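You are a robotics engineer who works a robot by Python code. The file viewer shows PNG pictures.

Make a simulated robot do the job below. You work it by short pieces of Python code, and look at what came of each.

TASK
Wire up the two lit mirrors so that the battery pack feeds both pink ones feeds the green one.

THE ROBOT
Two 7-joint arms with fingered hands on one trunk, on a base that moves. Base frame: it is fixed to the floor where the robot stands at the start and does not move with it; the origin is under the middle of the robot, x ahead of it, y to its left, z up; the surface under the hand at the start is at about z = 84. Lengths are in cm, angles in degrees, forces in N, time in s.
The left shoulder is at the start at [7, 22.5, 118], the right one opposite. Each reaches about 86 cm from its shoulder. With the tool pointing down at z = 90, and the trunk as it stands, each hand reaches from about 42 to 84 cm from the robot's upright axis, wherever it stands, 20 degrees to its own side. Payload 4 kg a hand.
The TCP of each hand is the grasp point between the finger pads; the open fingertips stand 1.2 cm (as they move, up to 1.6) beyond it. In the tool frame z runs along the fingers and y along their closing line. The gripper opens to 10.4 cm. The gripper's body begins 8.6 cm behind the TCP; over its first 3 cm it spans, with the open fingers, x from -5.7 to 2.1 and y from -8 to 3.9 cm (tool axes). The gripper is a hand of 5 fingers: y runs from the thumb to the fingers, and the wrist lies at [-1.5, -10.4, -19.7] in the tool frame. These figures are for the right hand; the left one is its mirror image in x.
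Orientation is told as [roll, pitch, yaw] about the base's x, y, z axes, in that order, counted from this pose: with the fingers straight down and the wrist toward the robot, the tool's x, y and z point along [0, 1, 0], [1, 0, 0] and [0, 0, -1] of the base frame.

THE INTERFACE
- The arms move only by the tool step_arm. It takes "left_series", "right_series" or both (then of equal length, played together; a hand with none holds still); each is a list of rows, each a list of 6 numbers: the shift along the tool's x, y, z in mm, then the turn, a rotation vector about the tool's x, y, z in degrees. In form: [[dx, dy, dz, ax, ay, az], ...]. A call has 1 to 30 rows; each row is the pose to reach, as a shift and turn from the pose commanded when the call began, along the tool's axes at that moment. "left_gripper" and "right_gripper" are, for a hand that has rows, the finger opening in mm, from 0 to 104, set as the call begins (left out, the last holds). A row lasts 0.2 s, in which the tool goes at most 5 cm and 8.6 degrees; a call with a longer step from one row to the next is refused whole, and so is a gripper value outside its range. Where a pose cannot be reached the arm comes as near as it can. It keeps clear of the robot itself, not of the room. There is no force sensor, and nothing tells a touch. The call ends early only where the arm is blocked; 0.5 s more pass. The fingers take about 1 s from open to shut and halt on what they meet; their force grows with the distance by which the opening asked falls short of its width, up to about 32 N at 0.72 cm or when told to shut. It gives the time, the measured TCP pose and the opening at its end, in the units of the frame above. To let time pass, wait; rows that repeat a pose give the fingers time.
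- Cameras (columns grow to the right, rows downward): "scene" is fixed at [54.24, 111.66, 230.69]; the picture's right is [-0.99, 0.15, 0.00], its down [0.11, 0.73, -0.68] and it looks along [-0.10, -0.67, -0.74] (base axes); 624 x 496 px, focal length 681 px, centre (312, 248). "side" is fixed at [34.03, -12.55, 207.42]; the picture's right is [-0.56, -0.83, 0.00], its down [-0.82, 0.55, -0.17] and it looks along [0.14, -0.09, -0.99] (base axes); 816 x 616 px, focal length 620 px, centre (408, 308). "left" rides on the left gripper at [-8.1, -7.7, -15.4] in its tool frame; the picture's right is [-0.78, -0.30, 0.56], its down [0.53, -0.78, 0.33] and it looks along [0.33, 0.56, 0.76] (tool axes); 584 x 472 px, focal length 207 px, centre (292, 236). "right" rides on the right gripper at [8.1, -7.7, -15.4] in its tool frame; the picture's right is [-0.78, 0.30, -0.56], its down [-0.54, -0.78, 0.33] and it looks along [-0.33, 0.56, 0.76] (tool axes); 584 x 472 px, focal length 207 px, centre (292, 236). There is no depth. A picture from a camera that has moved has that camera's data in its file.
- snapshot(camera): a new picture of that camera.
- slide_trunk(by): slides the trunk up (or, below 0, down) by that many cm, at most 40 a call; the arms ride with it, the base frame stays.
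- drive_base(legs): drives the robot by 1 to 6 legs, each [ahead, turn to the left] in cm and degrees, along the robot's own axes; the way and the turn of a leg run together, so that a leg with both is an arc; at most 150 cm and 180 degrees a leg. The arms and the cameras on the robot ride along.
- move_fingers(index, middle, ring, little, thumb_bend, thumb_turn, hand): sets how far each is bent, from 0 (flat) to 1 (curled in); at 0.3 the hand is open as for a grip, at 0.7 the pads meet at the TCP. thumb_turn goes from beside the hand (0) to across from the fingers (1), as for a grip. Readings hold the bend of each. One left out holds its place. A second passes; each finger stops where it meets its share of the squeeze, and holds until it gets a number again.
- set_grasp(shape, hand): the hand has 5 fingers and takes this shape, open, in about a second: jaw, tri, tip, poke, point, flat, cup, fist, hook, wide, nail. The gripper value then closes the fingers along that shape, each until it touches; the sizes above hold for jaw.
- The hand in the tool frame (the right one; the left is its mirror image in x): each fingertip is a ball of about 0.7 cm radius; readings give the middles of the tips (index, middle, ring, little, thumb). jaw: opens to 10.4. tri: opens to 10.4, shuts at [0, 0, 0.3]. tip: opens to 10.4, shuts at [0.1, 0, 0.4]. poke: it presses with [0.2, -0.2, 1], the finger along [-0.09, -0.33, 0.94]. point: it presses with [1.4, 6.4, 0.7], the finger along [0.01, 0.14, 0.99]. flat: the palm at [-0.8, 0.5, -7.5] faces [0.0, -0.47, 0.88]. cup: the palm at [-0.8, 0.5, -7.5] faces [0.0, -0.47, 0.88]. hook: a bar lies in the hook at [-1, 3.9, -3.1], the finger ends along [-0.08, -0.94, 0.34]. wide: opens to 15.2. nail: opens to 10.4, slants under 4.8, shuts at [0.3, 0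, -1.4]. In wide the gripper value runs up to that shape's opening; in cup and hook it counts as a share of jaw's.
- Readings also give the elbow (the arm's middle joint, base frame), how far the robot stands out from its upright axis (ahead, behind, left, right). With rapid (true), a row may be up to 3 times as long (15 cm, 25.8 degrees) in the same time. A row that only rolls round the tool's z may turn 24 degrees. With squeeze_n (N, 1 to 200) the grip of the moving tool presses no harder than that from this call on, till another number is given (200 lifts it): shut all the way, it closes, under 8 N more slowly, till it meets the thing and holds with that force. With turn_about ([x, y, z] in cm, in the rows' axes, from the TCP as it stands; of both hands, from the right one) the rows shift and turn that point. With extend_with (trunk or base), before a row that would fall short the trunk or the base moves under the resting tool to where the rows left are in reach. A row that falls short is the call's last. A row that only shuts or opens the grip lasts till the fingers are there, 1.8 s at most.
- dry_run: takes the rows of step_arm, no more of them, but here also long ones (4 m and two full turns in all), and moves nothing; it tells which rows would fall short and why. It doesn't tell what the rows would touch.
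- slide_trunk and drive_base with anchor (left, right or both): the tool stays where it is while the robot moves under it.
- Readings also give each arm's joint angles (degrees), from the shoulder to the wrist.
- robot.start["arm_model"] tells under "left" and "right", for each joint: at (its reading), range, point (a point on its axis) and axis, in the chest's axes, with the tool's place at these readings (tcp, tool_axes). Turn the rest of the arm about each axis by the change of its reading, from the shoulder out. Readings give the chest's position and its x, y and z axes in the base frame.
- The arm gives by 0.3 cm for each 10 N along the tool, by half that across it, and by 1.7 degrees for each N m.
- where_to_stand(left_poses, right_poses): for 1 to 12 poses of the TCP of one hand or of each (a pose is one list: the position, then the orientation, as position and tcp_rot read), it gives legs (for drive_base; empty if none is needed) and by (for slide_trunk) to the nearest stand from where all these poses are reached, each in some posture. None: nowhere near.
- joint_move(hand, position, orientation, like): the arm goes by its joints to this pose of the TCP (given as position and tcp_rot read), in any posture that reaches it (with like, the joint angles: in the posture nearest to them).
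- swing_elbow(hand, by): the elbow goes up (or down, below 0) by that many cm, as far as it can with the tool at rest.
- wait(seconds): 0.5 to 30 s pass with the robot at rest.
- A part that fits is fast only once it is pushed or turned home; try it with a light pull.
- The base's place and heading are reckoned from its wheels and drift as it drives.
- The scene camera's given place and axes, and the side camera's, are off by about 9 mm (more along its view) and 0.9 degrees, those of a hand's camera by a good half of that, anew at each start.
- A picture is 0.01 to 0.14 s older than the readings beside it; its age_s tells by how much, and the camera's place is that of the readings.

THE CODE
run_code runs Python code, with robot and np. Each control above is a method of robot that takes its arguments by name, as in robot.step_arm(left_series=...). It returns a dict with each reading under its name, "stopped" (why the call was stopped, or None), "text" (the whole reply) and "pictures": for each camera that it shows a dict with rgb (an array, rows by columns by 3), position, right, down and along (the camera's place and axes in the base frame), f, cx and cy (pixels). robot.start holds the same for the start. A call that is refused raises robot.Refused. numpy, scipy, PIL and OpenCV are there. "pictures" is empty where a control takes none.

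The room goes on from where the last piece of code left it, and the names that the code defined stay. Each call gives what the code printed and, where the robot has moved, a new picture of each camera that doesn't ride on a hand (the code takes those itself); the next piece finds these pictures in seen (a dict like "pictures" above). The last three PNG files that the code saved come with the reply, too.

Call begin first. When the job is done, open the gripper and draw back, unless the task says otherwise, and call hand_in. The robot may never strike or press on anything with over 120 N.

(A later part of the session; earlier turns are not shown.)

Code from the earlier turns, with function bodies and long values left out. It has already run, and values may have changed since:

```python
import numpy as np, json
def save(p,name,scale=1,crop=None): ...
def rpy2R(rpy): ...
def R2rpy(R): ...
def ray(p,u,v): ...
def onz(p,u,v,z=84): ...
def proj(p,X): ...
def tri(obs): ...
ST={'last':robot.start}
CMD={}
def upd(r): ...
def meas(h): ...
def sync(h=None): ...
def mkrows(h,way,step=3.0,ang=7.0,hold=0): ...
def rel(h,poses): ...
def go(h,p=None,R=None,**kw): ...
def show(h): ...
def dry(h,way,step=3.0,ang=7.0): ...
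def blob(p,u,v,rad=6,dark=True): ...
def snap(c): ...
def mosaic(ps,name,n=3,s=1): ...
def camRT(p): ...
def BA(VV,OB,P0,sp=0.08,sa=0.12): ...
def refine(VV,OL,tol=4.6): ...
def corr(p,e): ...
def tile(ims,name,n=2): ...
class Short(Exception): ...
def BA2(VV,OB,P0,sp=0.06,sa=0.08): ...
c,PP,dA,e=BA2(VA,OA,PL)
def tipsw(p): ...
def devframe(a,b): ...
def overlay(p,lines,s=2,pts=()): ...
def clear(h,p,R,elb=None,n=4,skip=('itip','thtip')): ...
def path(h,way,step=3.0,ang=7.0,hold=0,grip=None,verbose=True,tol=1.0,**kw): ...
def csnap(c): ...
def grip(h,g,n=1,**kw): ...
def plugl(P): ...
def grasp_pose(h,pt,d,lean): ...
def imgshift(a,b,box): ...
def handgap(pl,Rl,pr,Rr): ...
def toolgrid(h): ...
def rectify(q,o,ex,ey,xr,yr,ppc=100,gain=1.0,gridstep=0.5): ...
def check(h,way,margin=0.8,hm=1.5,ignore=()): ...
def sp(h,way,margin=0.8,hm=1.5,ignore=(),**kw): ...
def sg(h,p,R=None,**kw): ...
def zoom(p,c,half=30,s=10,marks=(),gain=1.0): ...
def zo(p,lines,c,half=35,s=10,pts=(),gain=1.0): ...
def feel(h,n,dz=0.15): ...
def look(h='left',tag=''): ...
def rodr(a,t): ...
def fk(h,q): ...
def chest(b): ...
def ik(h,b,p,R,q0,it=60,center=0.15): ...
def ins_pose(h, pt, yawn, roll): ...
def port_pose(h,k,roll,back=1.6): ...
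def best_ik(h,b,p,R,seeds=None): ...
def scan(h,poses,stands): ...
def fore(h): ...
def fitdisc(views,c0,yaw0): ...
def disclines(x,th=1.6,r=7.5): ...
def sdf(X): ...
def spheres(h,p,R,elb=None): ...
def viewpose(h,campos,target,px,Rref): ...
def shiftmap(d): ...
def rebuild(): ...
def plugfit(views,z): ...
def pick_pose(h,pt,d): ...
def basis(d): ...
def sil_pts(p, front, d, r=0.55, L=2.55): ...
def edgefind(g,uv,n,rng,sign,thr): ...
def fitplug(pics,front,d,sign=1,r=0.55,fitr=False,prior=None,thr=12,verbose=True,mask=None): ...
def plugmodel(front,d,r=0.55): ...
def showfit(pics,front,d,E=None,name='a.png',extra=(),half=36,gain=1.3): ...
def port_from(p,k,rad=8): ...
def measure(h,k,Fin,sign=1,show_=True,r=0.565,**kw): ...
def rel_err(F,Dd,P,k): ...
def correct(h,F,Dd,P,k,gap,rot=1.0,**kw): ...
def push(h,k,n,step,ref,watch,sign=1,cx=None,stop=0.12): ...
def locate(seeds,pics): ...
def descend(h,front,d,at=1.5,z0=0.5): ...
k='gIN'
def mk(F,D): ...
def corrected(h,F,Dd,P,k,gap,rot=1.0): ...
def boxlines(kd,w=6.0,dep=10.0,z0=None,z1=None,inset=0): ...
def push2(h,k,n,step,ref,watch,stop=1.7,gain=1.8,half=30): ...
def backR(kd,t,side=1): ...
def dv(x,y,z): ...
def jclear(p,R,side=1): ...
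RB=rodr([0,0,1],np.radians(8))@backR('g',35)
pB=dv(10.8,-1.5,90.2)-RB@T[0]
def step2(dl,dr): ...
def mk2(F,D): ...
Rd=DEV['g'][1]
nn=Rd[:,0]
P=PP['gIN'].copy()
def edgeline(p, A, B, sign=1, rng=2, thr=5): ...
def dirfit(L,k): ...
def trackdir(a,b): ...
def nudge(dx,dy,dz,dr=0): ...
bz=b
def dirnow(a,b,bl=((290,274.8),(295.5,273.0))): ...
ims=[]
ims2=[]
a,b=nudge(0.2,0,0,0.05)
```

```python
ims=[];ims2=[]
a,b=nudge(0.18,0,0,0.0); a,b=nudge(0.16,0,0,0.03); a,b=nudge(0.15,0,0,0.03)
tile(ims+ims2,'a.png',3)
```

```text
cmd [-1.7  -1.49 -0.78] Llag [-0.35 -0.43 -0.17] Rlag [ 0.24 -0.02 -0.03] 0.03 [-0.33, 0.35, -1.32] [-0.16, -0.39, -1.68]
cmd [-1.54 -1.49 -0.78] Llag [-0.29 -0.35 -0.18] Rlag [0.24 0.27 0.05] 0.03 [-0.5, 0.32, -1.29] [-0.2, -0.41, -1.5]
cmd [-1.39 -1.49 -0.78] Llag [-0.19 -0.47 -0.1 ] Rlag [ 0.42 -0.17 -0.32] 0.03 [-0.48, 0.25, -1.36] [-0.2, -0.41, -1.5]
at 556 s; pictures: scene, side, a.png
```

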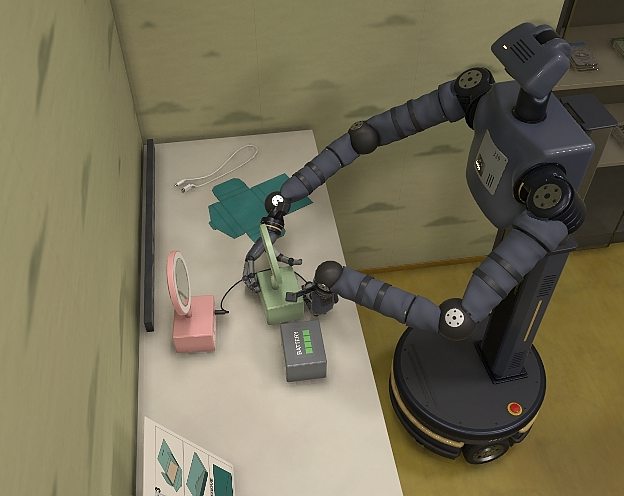

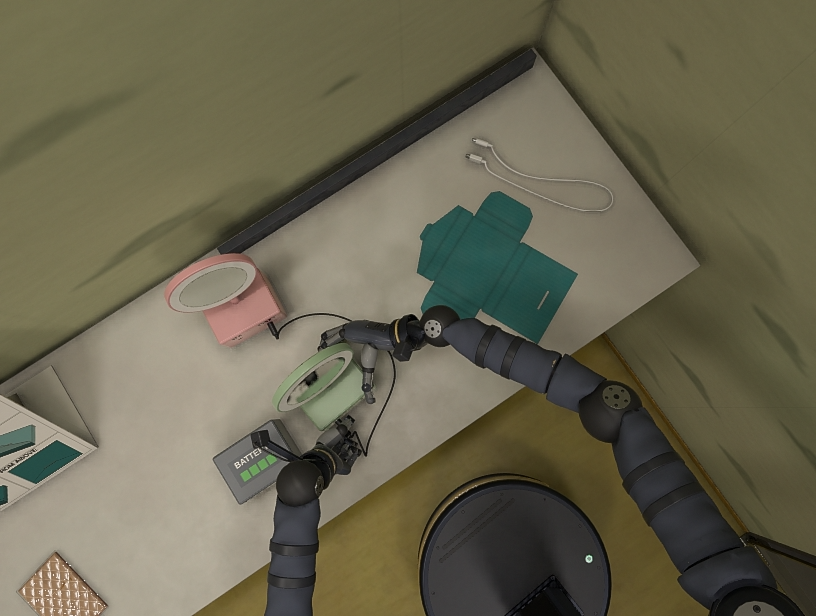

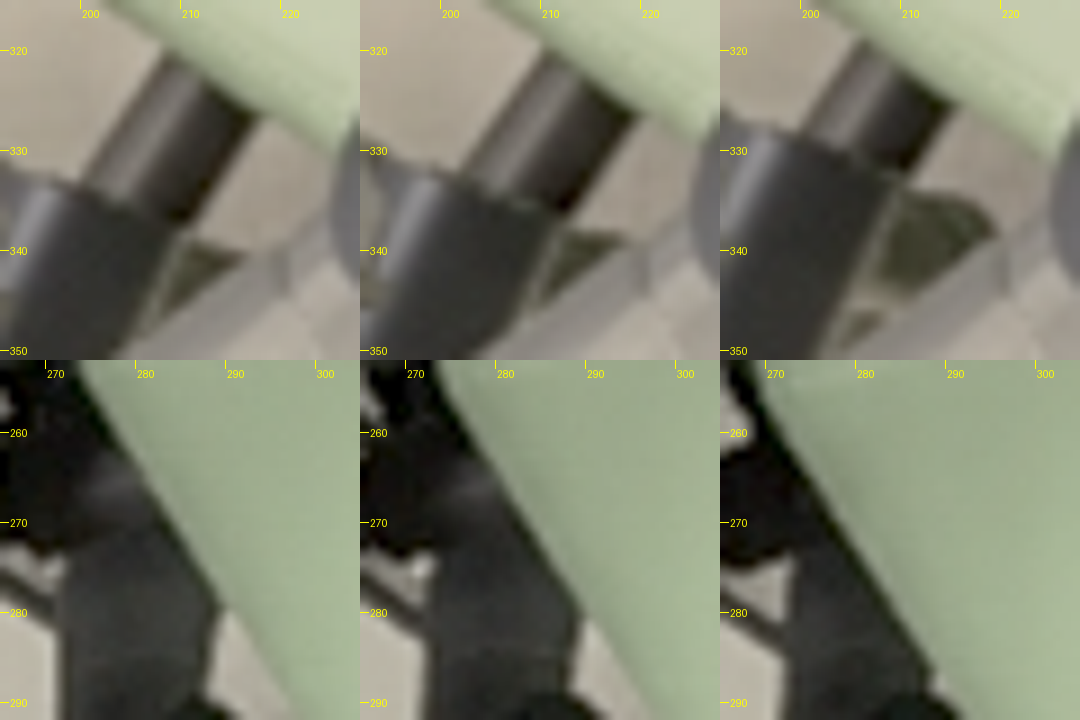

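```python
ims=[];ims2=[]
grip('left',0,squeeze_n=5); grip('left',12,n=2); a,b=nudge(-0.2,0,0,-0.4)
grip('left',21,n=3); a,b=nudge(-0.2,0,0,-0.4)
tile(ims+ims2,'a.png',2); save(a,'b.png',2); save(b,'c.png',2)
```

```text
0 open 0.03 idx [-0.42, 0.26, -1.24] th [-0.1, -0.5, -1.49] mid [0.95, -0.2, -5.93] [0.76, 1.0, 1.0, 1.0, 0.55, 1.0]
12 open 1.65 idx [-0.3, 1.76, -1.33] th [-0.28, -1.45, -1.58] mid [0.94, -0.4, -4.71] [0.72, 0.93, 0.95, 0.96, 0.5, 1.0]
cmd [-1.59 -1.49 -0.78] Llag [-0.08  0.02 -0.07] Rlag [-0.03  0.32 -0.1 ] 1.19 [-0.33, 1.3, -1.41] [-0.28, -1.45, -1.58]
21 open 2.15 idx [-0.19, 1.82, -1.38] th [-0.39, -1.92, -1.52] mid [0.94, -0.4, -4.71] [0.72, 0.93, 0.95, 0.96, 0.5, 1.0]
cmd [-1.79 -1.49 -0.78] Llag [-0.12  0.   -0.15] Rlag [-0.1   0.16 -0.06] 2.15 [-0.19, 1.82, -1.38] [-0.39, -1.92, -1.52]
at 564 s; pictures: scene, side, a.png, b.png, c.png
```

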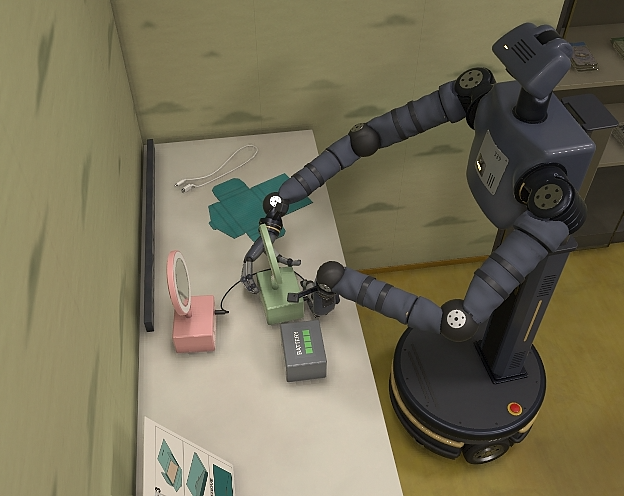

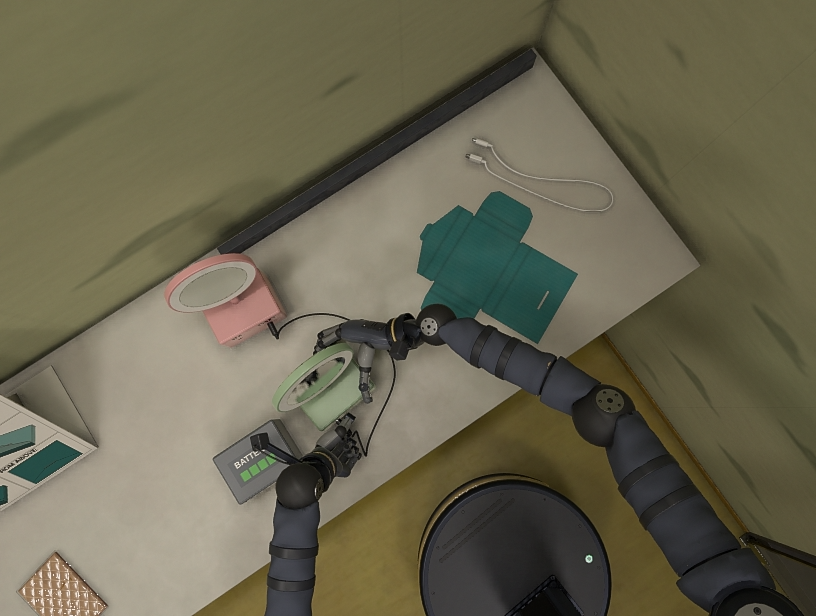

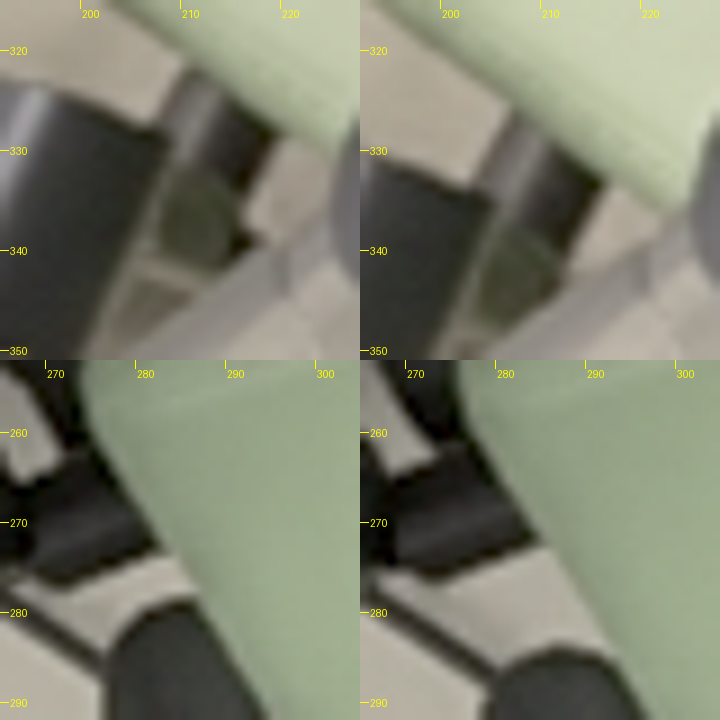

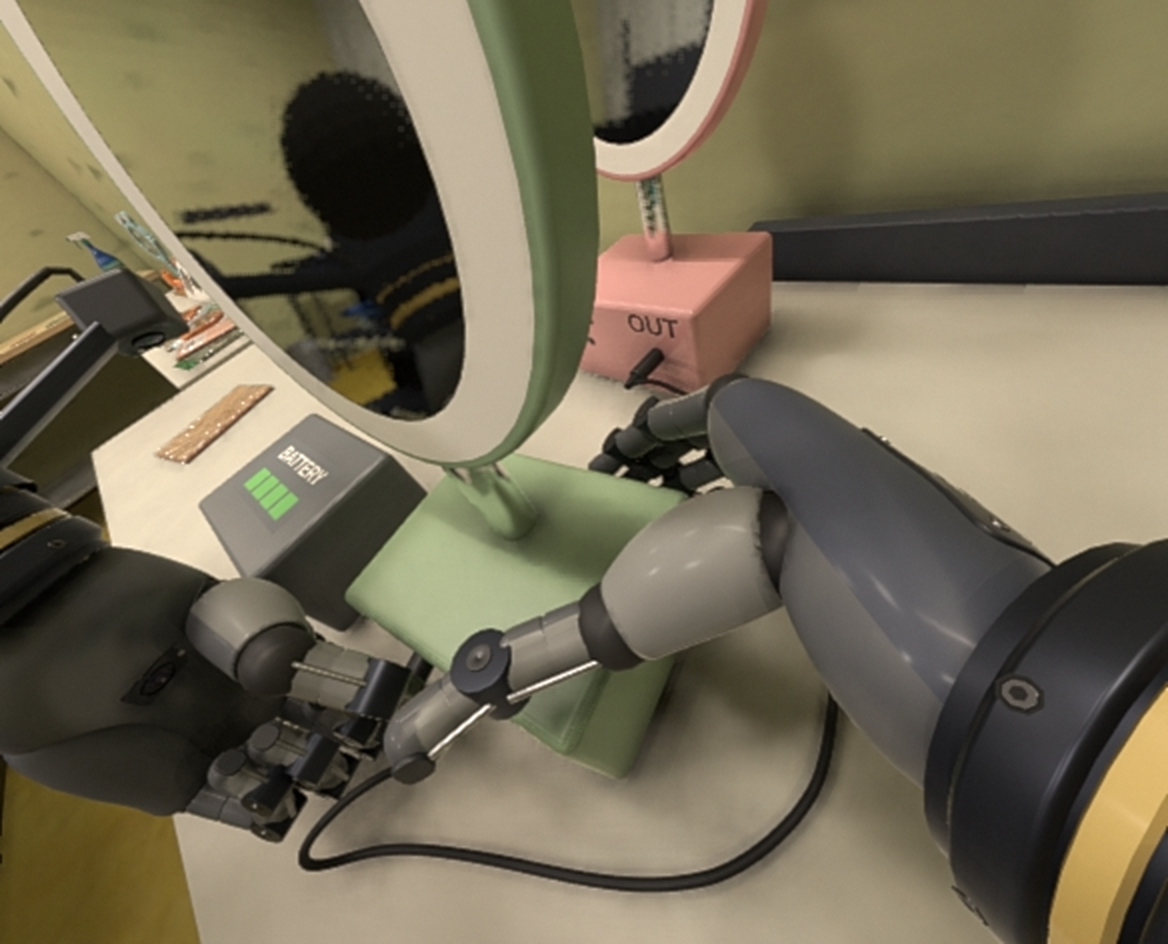

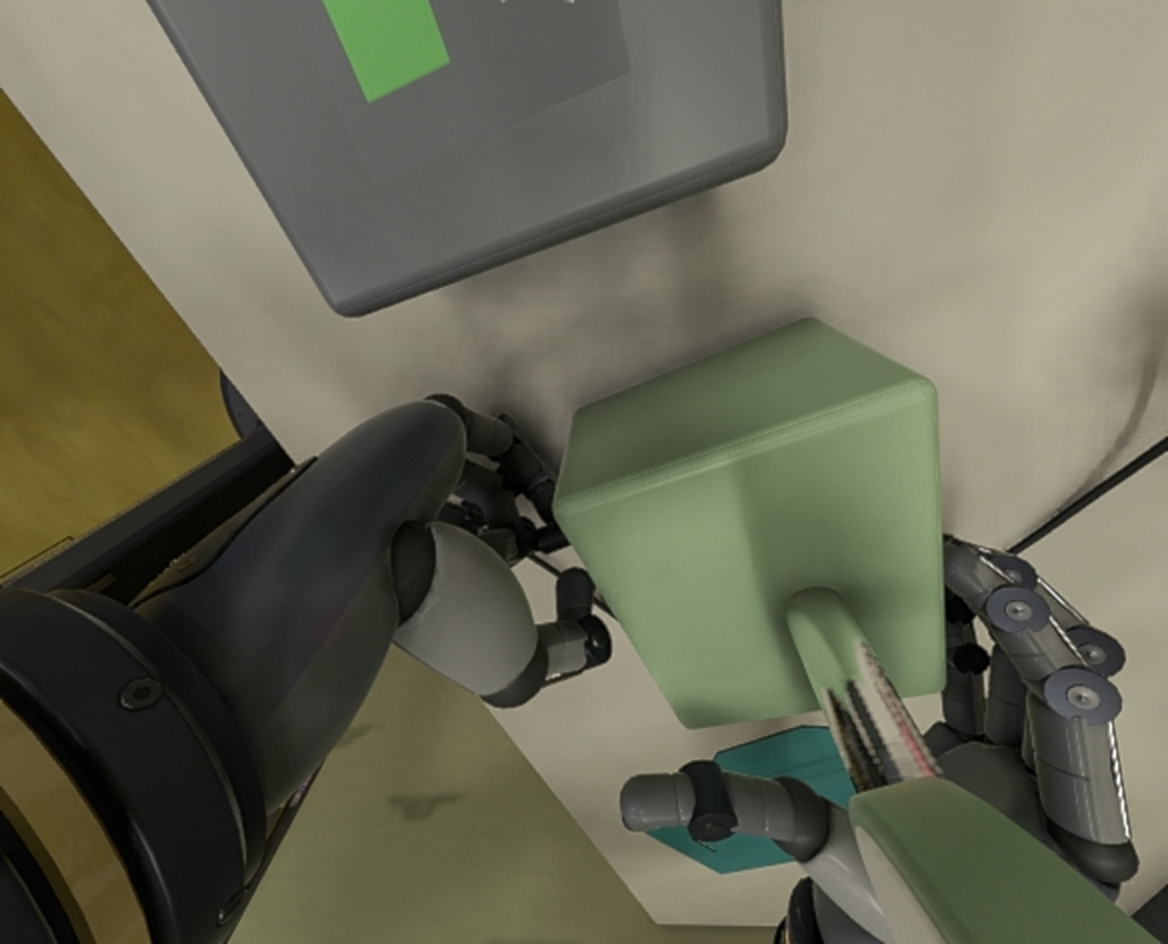

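```python
ims=[];ims2=[]
go('left',CMD['left'][0]+0.25*CMD['left'][1][:,1]-0.35*nn,hold=1)
grip('left',0,squeeze_n=6); grip('left',0,n=2); a,b=nudge(0,0,0)
a,b=nudge(-0.2,0,0); a,b=nudge(-0.15,0,0); a,b=nudge(0.35,0,0)
tile(ims+ims2,'a.png',4)
```

```text
left p [38.47 -2.56 86.97] rpy [5.9, 59.3, 115.4] err [ 0.06 -0.08 -0.16] 0.1 open 2.18 elb [8.72, 26.42, 107.27] q [51.1, 24.1, -61.1, 75.9, 68.0, -72.7, 147.6] t 564.4
0 open 0.56 idx [-0.37, 0.89, -1.34] th [-0.32, -0.95, -1.58] mid [0.85, -0.34, -5.23] [0.75, 0.96, 0.98, 0.99, 0.5, 1.0]
0 open 0.16 idx [-0.44, 0.71, -1.34] th [-0.17, -0.91, -1.61] mid [0.89, -0.3, -5.63] [0.75, 0.99, 1.0, 1.0, 0.5, 1.0]
cmd [-2.18 -1.37 -0.99] Llag [ 0.19 -0.14 -0.16] Rlag [-0.08  0.14 -0.09] 0.05 [-0.36, 0.63, -1.39] [-0.22, -0.85, -1.68]
cmd [-2.38 -1.37 -0.99] Llag [-0.05 -0.15 -0.22] Rlag [-0.02  0.16 -0.11] 0.0 [-0.41, 0.55, -1.39] [-0.28, -0.8, -1.59]
cmd [-2.53 -1.37 -0.99] Llag [ 0.09 -0.19 -0.13] Rlag [-0.04  0.16 -0.1 ] 0.0 [-0.37, 0.43, -1.34] [-0.13, -0.7, -1.49]
cmd [-2.18 -1.37 -0.99] Llag [-0.2  -0.14 -0.2 ] Rlag [-0.06  0.16 -0.13] 0.0 [-0.35, 0.35, -1.37] [-0.13, -0.7, -1.49]
at 570 s; pictures: scene, side, a.png
```

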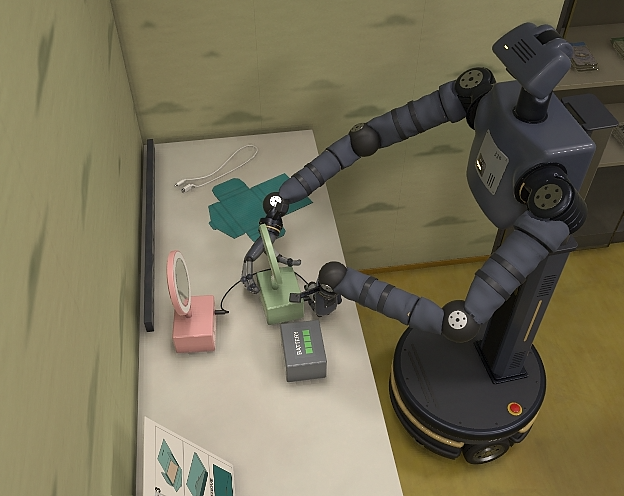

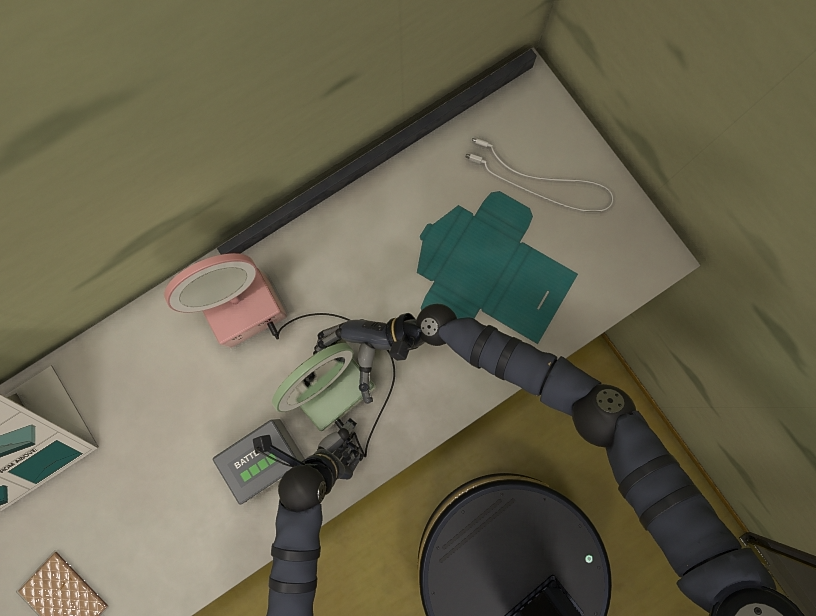

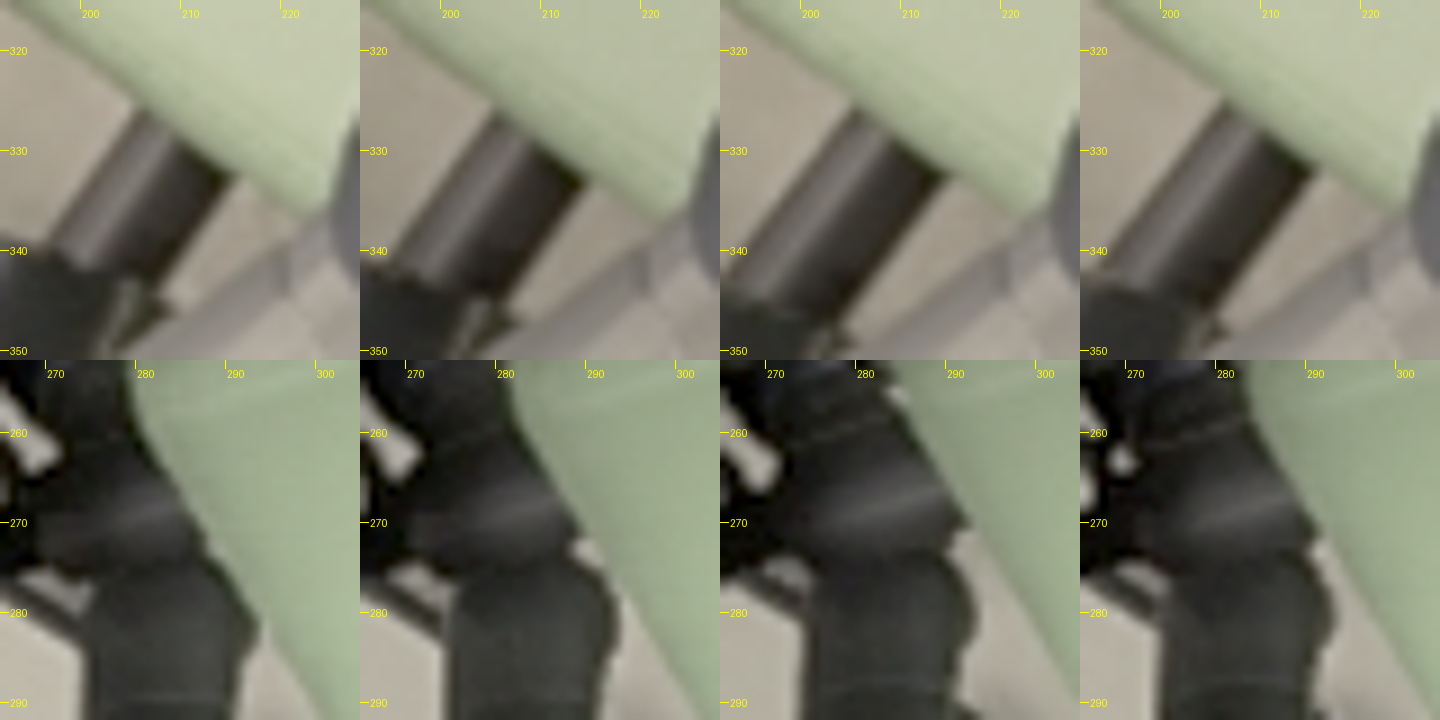

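```python
grip('left',12,n=2); grip('left',22,n=3)
Rl=CMD['left'][1]; pl=CMD['left'][0]
path('left',[(pl-0.5*nn-0.15*Rl[:,1],Rl),(pl-1.0*nn-1.5*Rl[:,2]-0.15*Rl[:,1],Rl),(pl-2.0*nn-2.6*Rl[:,2],Rl)],step=0.6,hold=1)
path('right',[(pB+1.3*nn-3*RB[:,2],RB),(pB+1.3*nn-11*RB[:,2],RB)],step=1.5,hold=1)
a=csnap('right'); b=csnap('left'); save(a,'a.png',2); save(b,'b.png',2)
```

```text
12 open 1.34 idx [-0.31, 1.39, -1.36] th [-0.19, -1.43, -1.49] mid [0.86, -0.46, -4.48] [0.73, 0.92, 0.95, 0.96, 0.5, 1.0]
22 open 2.27 idx [-0.17, 1.84, -1.38] th [-0.17, -1.83, -1.52] mid [0.85, -0.47, -4.67] [0.72, 0.93, 0.95, 0.96, 0.5, 1.0]
left p [35.7  -0.83 88.33] rpy [5.9, 59.4, 115.5] err [-0.02 -0.15 -0.12] 0.2 open 2.28 elb [6.61, 29.43, 106.76] q [48.8, 29.8, -59.8, 85.6, 68.0, -74.4, 151.0] t 574.8
right p [ 52.2  -13.86  96.06] rpy [55.0, 0.2, 18.2] err [ 0.07  0.14 -0.16] 0.2 open 11.65 elb [17.9, -39.22, 113.77] q [67.0, 19.7, -71.6, 32.2, 134.6, -49.1, -16.1] t 577.1
at 577 s; pictures: scene, side, a.png, b.png
```

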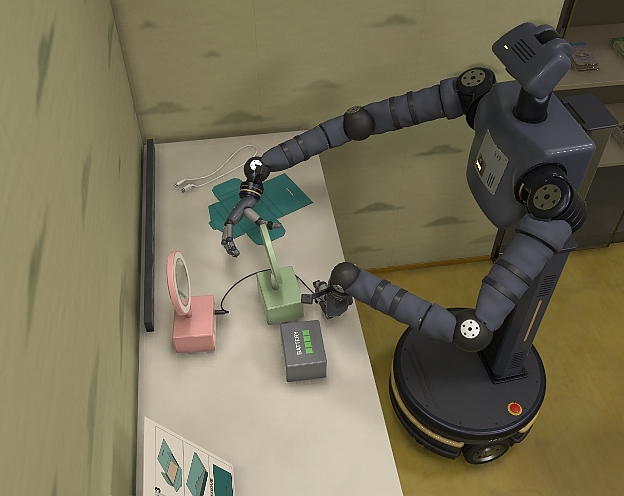

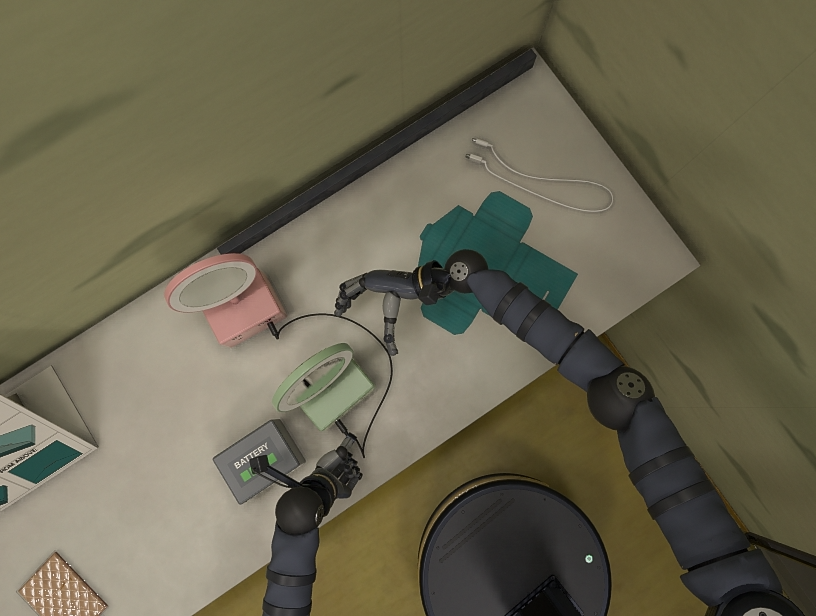

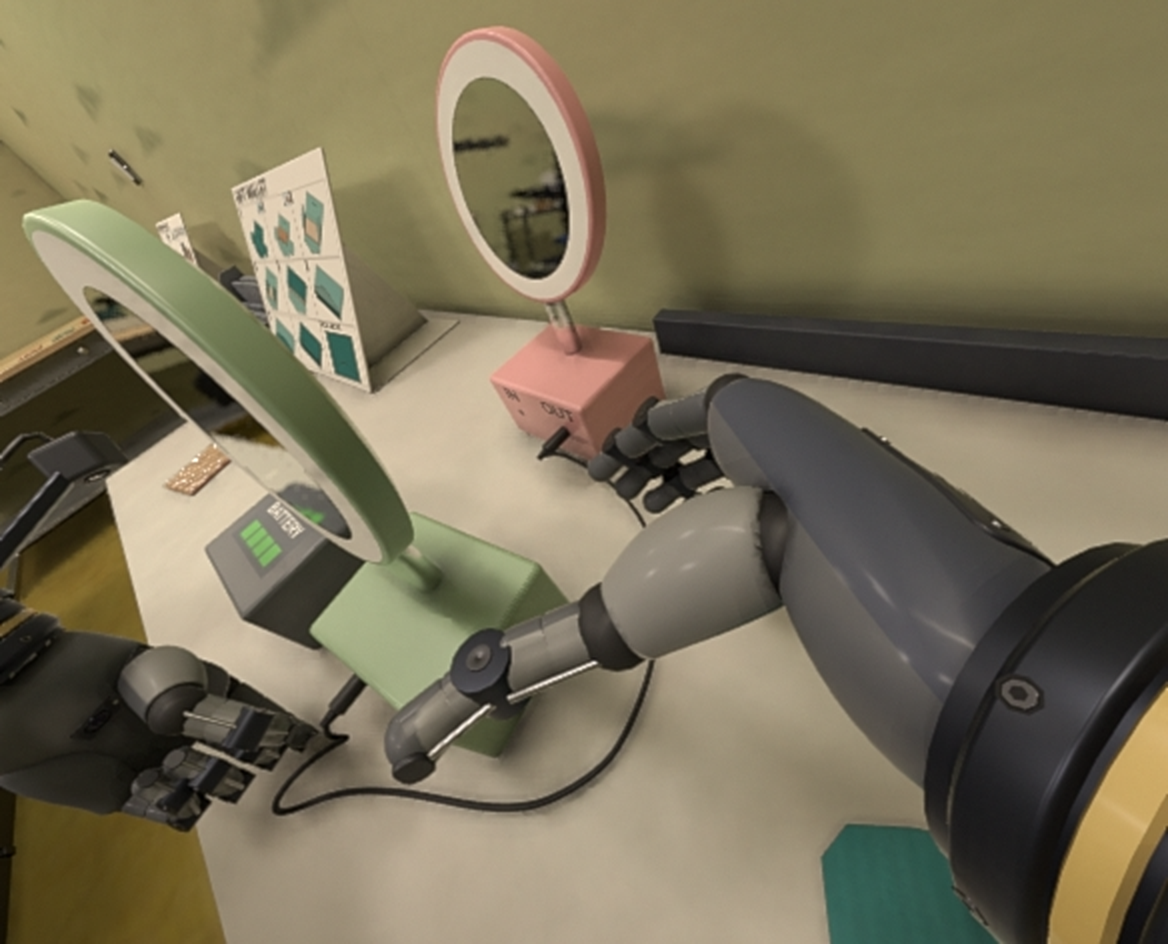

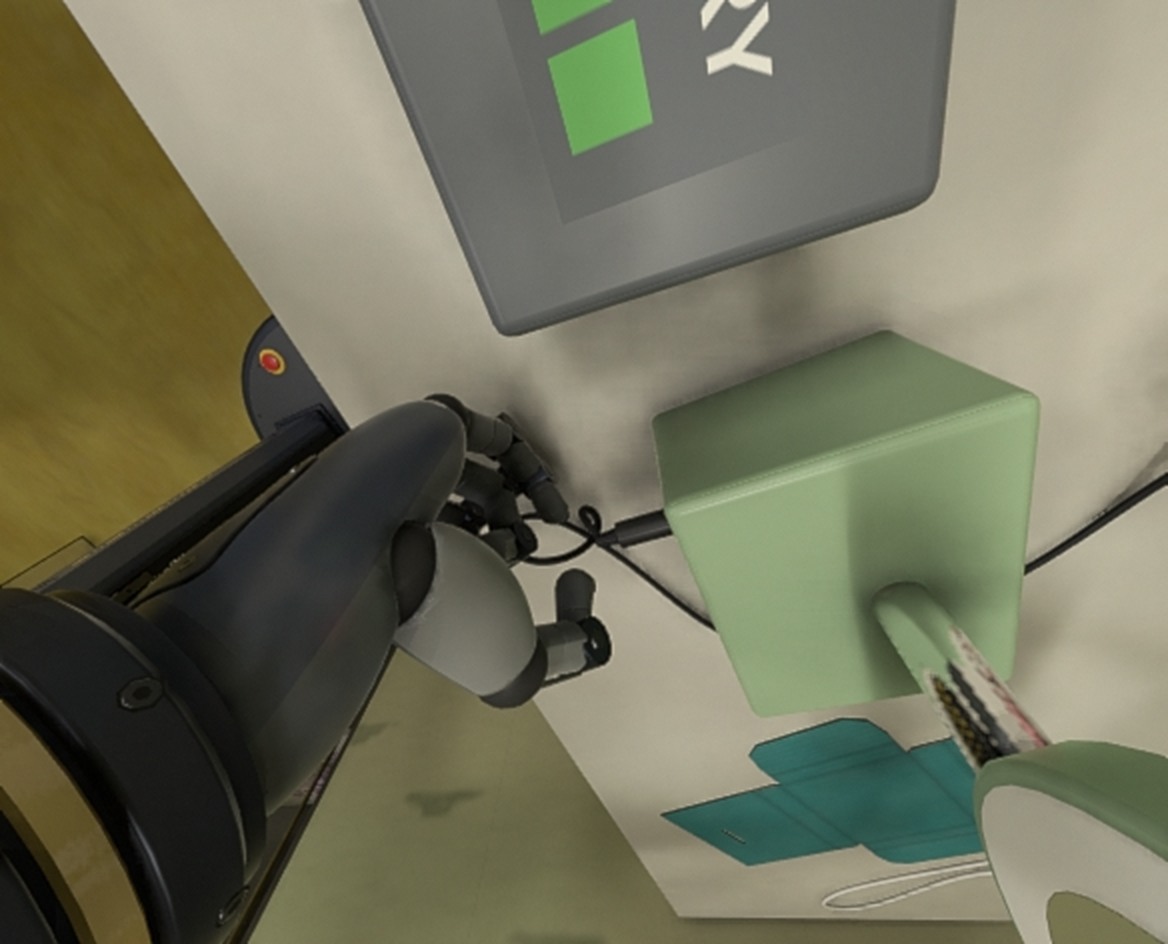

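```python
pl=CMD['left'][0]
path('left',[(pl-1.0*Rl[:,2]-2*nn+[0,0,1],Rl),(pl-1.0*Rl[:,2]-4.2*nn+[0,0,1.5],Rl)],step=1.0,hold=2)
b=csnap('left'); print(Rd.T@(b['position']-P)); zoom(b,proj(b,P),36,14,gain=1.6).save('a.png'); save(b,'b.png',2)
```

```text
left p [31.25 -0.64 90.28] rpy [5.8, 59.4, 115.4] err [-0.05 -0.11 -0.18] 0.1 open 2.28 elb [4.55, 32.09, 107.05] q [45.9, 35.4, -58.9, 98.5, 67.1, -76.5, 157.8] t 578.8
[-2.01 12.73 15.82]
at 579 s; pictures: scene, side, a.png, b.png
```

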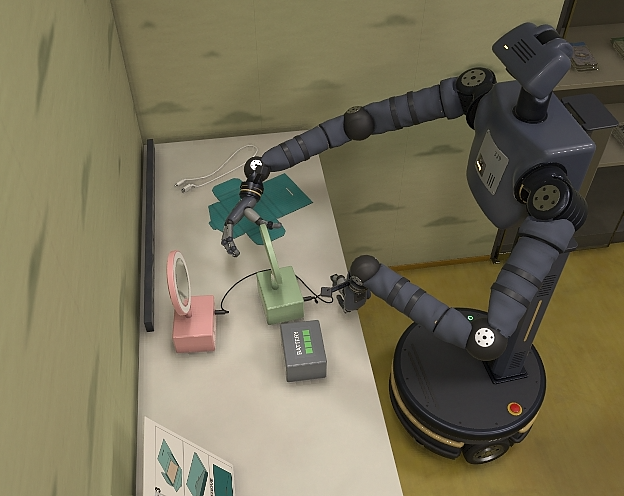

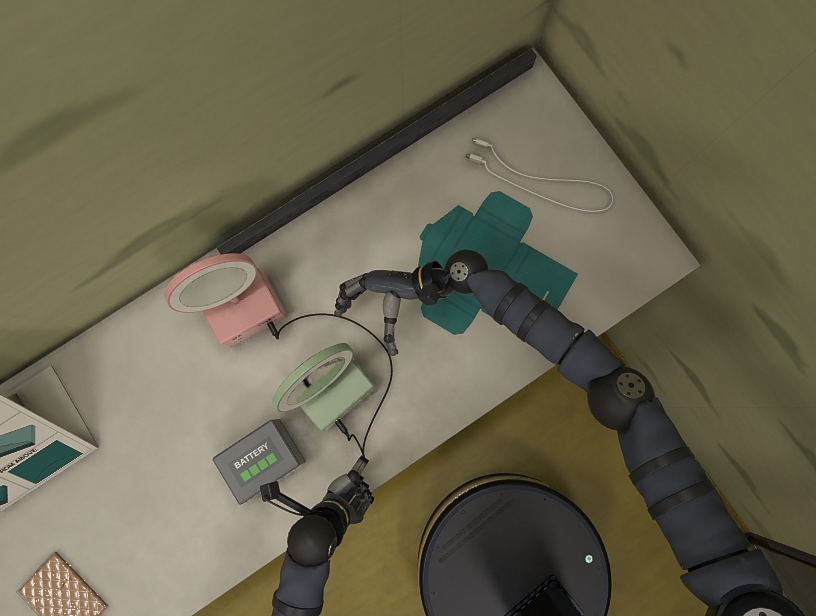

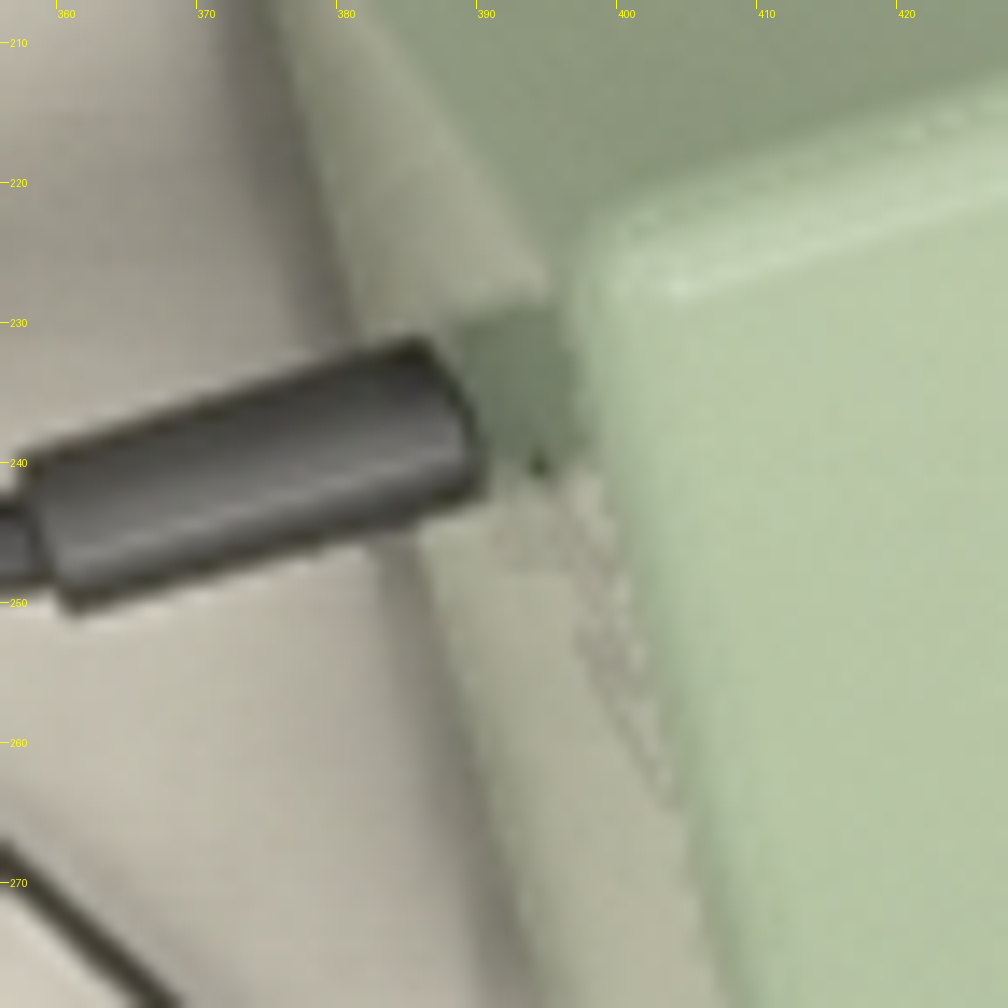

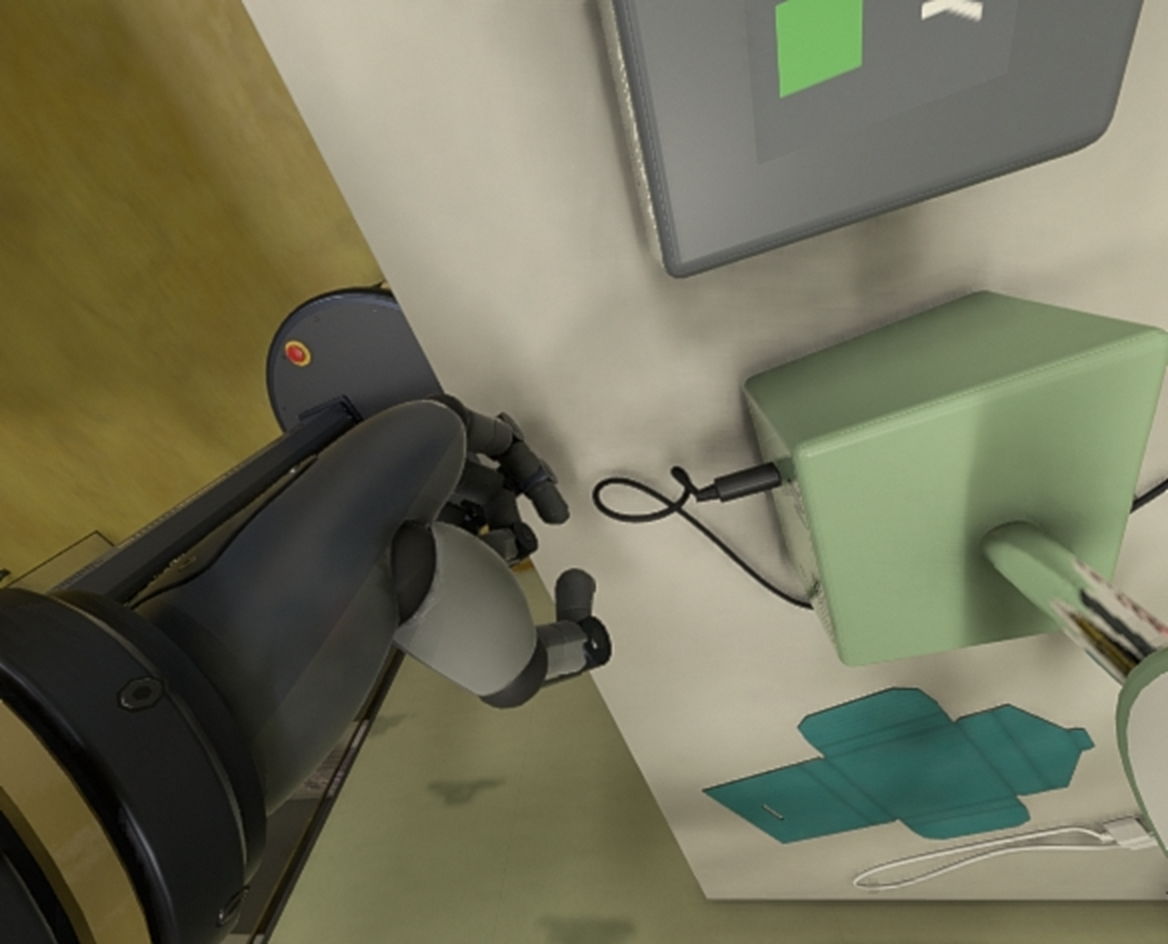

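```python
PP['gIN']=np.array([40.35,-0.75,88.1]); ang=np.radians(4.0); PP['gOUT']=PP['gIN']+6.4*np.array([np.sin(ang),-np.cos(ang),0]); rebuild()
print(ST['last']['text'][-500:])
```

```text
7], [-1.1, 4.02, 0.27], [-2.79, 3.97, 0.0], [-4.19, 4.16, -1.37], [4.29, -8.41, -2.21]]
right_joint angles: [66.9, 19.6, -71.6, 32.2, 134.6, -49.0, -16.1]
right_elbow: [17.9, -39.22, 113.77]
left joints allow a turn about the tool's z of: [360.0, -40.0]
trunk travel left (down, up): [-75.2, 18.8]
robot x, y, heading: [-20.91, -9.9, 4.0]
stands out: [80.0, 27.0, 48.1, 38.6]
chest position: [-20.53, -10.16, 125.72]
chest axes: [[0.9978, 0.0663, -0.0001], [-0.0663, 0.9978, 0.0], [0.0001, 0.0, 1.0]]
at 579 s; pictures: none, as the robot has not moved
```

```python
def chain(h,b,way,q0):
    q=np.array(q0,float)
    for p,R,cz in way:
        R=rpy2R(R) if np.shape(R)==(3,) else R
        q,e,m,el=ik(h,list(b)+[cz],p,R,q,it=50)
        print('  ',np.round(p,0),R2rpy(R).round(0),cz,'err',round(e,1),'m',round(m),q.round(0),el.round(0),clear(h,p,R,el,n=2))
carry=[([68,-52,84],[0,0,-55],124),([64,-53,100],[30,0,-55],124),([59,-55,125],[60,0,-55],124),([58,-54,160],[80,0,-50],143),([57,-25,160],[80,0,-30],143),([57,0,160],[80,0,-20],143),([57,24,158],[80,0,-10],143),([57,24,146],[80,0,-10],143),
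 ([55,36,132],[70,0,0],130),([42,40,110],[40,0,0],124),([35,30,88],[0,45,0],120)]
for b in ([5,-5,-1],[5,-5,10],[5,-8,15]):
    print(b); chain('right',b,carry,[60,30,-80,70,80,-40,0])
```

```text
[5, -5, -1]
   [ 68 -52  84] [  0.   0. -55.] 124 err 0.0 m 47 [ 56.  47. -69.  66.  33. -68.  83.] [ 31. -51. 111.] [(1.8, 'table', 'i2'), (7.6, 'wall', 'i2')]
   [ 64 -53 100] [ 30.   0. -55.] 124 err 0.0 m 45 [ 47.  76. -53.  99.  44. -54.  97.] [ 19. -59. 118.] [(14.5, 'wall2', 'fore'), (16.9, 'wall', 'i2')]
   [ 59 -55 125] [ 60.   0. -55.] 124 err 0.0 m 36 [ 55. 100. -43. 108.  74. -37.  98.] [  8. -60. 128.] [(13.6, 'wall2', 'fore'), (22.9, 'wall', 'i2')]
   [ 58 -54 160] [ 80.   0. -50.] 143 err 0.0 m 43 [ 65.  95. -32. 101.  90. -40.  92.] [ 10. -61. 145.] [(13.3, 'wall2', 'fore'), (23.9, 'wall', 'i2')]
   [ 57 -25 160] [ 80.   0. -30.] 143 err 0.0 m 21 [ 73.  60. -26. 123.  64. -66. 117.] [ 28. -56. 140.] [(17.8, 'wall2', 'fore'), (23.3, 'wall', 'i2')]
   [ 57   0 160] [ 80.   0. -20.] 143 err 0.0 m 27 [ 81.  16. -41. 117.  36. -82. 126.] [ 43. -36. 140.] [(22.6, 'wall', 'i2'), (35.2, 'gdisc', 'fore')]
   [ 57  24 158] [ 80.   0. -10.] 143 err 0.0 m 11 [ 88. -12. -57.  86.  25. -65. 132.] [ 44. -20. 143.] [(22.0, 'wall', 'i2'), (29.1, 'gdisc', 'fore')]
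   [ 57  24 146] [ 80.   0. -10.] 143 err 0.0 m 11 [ 66. -12. -59.  94.   8. -62. 127.] [ 41. -20. 131.] [(18.8, 'gdisc', 'fore'), (22.0, 'wall', 'i2')]
   [ 55  36 132] [70.  0.  0.] 130 err 1.3 m 0 [ 88. -23. -73.  66.  30. -47. 129.] [ 41. -13. 130.] [(14.7, 'gdisc', 'fore'), (23.4, 'sign', 'l')]
   [ 42  40 110] [40.  0.  0.] 124 err 19.5 m 0 [ 86. -23. -87.  69.  36. -73. 126.] [ 41. -13. 122.] [(7.8, 'gdisc', 'fore'), (14.3, 'sign', 'i2')]
   [35 30 88] [ 0. 45.  0.] 120 err 21.6 m 0 [ 70. -23. -90.  42.  78. -89.  83.] [ 40. -13. 110.] [(1.5, 'gdisc', 'fore'), (2.4, 'table', 'i2')]
[5, -5, 10]
   [ 68 -52  84] [  0.   0. -55.] 124 err 0.0 m 49 [ 47.  65. -66.  77.  37. -66.  90.] [ 33. -53. 114.] [(1.8, 'table', 'i2'), (7.6, 'wall', 'i2')]
   [ 64 -53 100] [ 30.   0. -55.] 124 err 0.0 m 39 [ 43.  97. -62. 105.  46. -42. 111.] [ 21. -59. 126.] [(15.2, 'wall2', 'fore'), (16.9, 'wall', 'i2')]
   [ 59 -55 125] [ 60.   0. -55.] 124 err 0.0 m 26 [ 64. 121. -60. 112.  85. -28.  93.] [  7. -57. 132.] [(16.0, 'wall2', 'palm2'), (22.9, 'wall', 'i2')]
   [ 58 -54 160] [ 80.   0. -50.] 143 err 0.0 m 34 [ 86. 113. -52. 103.  98. -40.  86.] [ 10. -58. 145.] [(15.4, 'wall2', 'fore'), (23.9, 'wall', 'i2')]
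   [ 57 -25 160] [ 80.   0. -30.] 143 err 0.0 m 15 [ 78.  88. -34. 129.  73. -54. 123.] [ 24. -58. 144.] [(15.8, 'wall2', 'fore'), (23.3, 'wall', 'i2')]
   [ 57   0 160] [ 80.   0. -20.] 143 err 0.0 m 19 [ 83.  31. -39. 125.  40. -87. 132.] [ 47. -37. 141.] [(22.6, 'wall', 'i2'), (36.4, 'gdisc', 'fore')]
   [ 57  24 158] [ 80.   0. -10.] 143 err 0.0 m 19 [ 82.  -4. -50.  96.  20. -75. 127.] [ 47. -17. 140.] [(22.0, 'wall', 'i2'), (24.5, 'gdisc', 'fore')]
   [ 57  24 146] [ 80.   0. -10.] 143 err 0.0 m 19 [ 60.  -4. -50. 104.   4. -70. 122.] [ 44. -17. 128.] [(14.0, 'gdisc', 'fore'), (22.0, 'wall', 'i2')]
   [ 55  36 132] [70.  0.  0.] 130 err 0.0 m 10 [ 78. -13. -63.  78.  21. -59. 124.] [ 45. -11. 125.] [(8.7, 'gdisc', 'fore'), (21.5, 'gstem', 'fore')]
   [ 42  40 110] [40.  0.  0.] 124 err 7.3 m 0 [ 83. -23. -84.  72.  33. -78. 126.] [ 42.  -6. 121.] [(4.8, 'gdisc', 'fore'), (14.3, 'sign', 'i2')]
   [35 30 88] [ 0. 45.  0.] 120 err 9.5 m 0 [ 73. -23. -90.  46.  81. -87.  87.] [ 41.  -7. 111.] [(0.6, 'gdisc', 'fore'), (2.4, 'table', 'i2')]
[5, -8, 15]
   [ 68 -52  84] [  0.   0. -55.] 124 err 0.0 m 47 [ 43.  71. -65.  83.  38. -68.  97.] [ 34. -55. 116.] [(1.8, 'table', 'i2'), (7.6, 'wall', 'i2')]
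   [ 64 -53 100] [ 30.   0. -55.] 124 err 0.0 m 33 [ 48. 104. -70. 111.  41. -42. 120.] [ 22. -60. 129.] [(13.5, 'wall2', 'fore'), (16.9, 'wall', 'i2')]
   [ 59 -55 125] [ 60.   0. -55.] 124 err 0.0 m 20 [ 74. 127. -65. 117.  80. -32.  97.] [  8. -59. 130.] [(14.9, 'wall2', 'fore'), (22.9, 'wall', 'i2')]
   [ 58 -54 160] [ 80.   0. -50.] 143 err 0.0 m 29 [ 95. 118. -56. 109.  93. -45.  91.] [ 12. -60. 143.] [(13.4, 'wall2', 'fore'), (23.9, 'wall', 'i2')]
   [ 57 -25 160] [ 80.   0. -30.] 143 err 0.0 m 11 [ 87.  92. -40. 133.  71. -58. 128.] [ 26. -60. 145.] [(14.1, 'wall2', 'fore'), (23.3, 'wall', 'i2')]
   [ 57   0 160] [ 80.   0. -20.] 143 err 0.0 m 17 [ 85.  33. -41. 127.  38. -90. 135.] [ 49. -37. 142.] [(22.6, 'wall', 'i2'), (36.9, 'wall2', 'fore')]
   [ 57  24 158] [ 80.   0. -10.] 143 err 0.0 m 20 [ 81.  -3. -49.  95.  16. -77. 128.] [ 48. -16. 139.] [(22.0, 'wall', 'i2'), (24.1, 'gdisc', 'fore')]
   [ 57  24 146] [ 80.   0. -10.] 143 err 0.0 m 19 [ 59.  -4. -49. 103.   1. -71. 122.] [ 44. -17. 127.] [(13.5, 'gdisc', 'fore'), (22.0, 'wall', 'i2')]
   [ 55  36 132] [70.  0.  0.] 130 err 0.0 m 10 [ 78. -13. -62.  76.  18. -60. 124.] [ 46. -11. 124.] [(8.3, 'gdisc', 'fore'), (21.2, 'gstem', 'fore')]
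   [ 42  40 110] [40.  0.  0.] 124 err 7.1 m 0 [ 84. -23. -84.  67.  32. -78. 126.] [ 42.  -6. 121.] [(4.9, 'gdisc', 'fore'), (14.3, 'sign', 'i2')]
   [35 30 88] [ 0. 45.  0.] 120 err 10.0 m 0 [ 74. -23. -89.  40.  81. -86.  87.] [ 41.  -6. 112.] [(0.5, 'gdisc', 'fore'), (2.4, 'table', 'i2')]
at 579 s; pictures: none, as the robot has not moved
```

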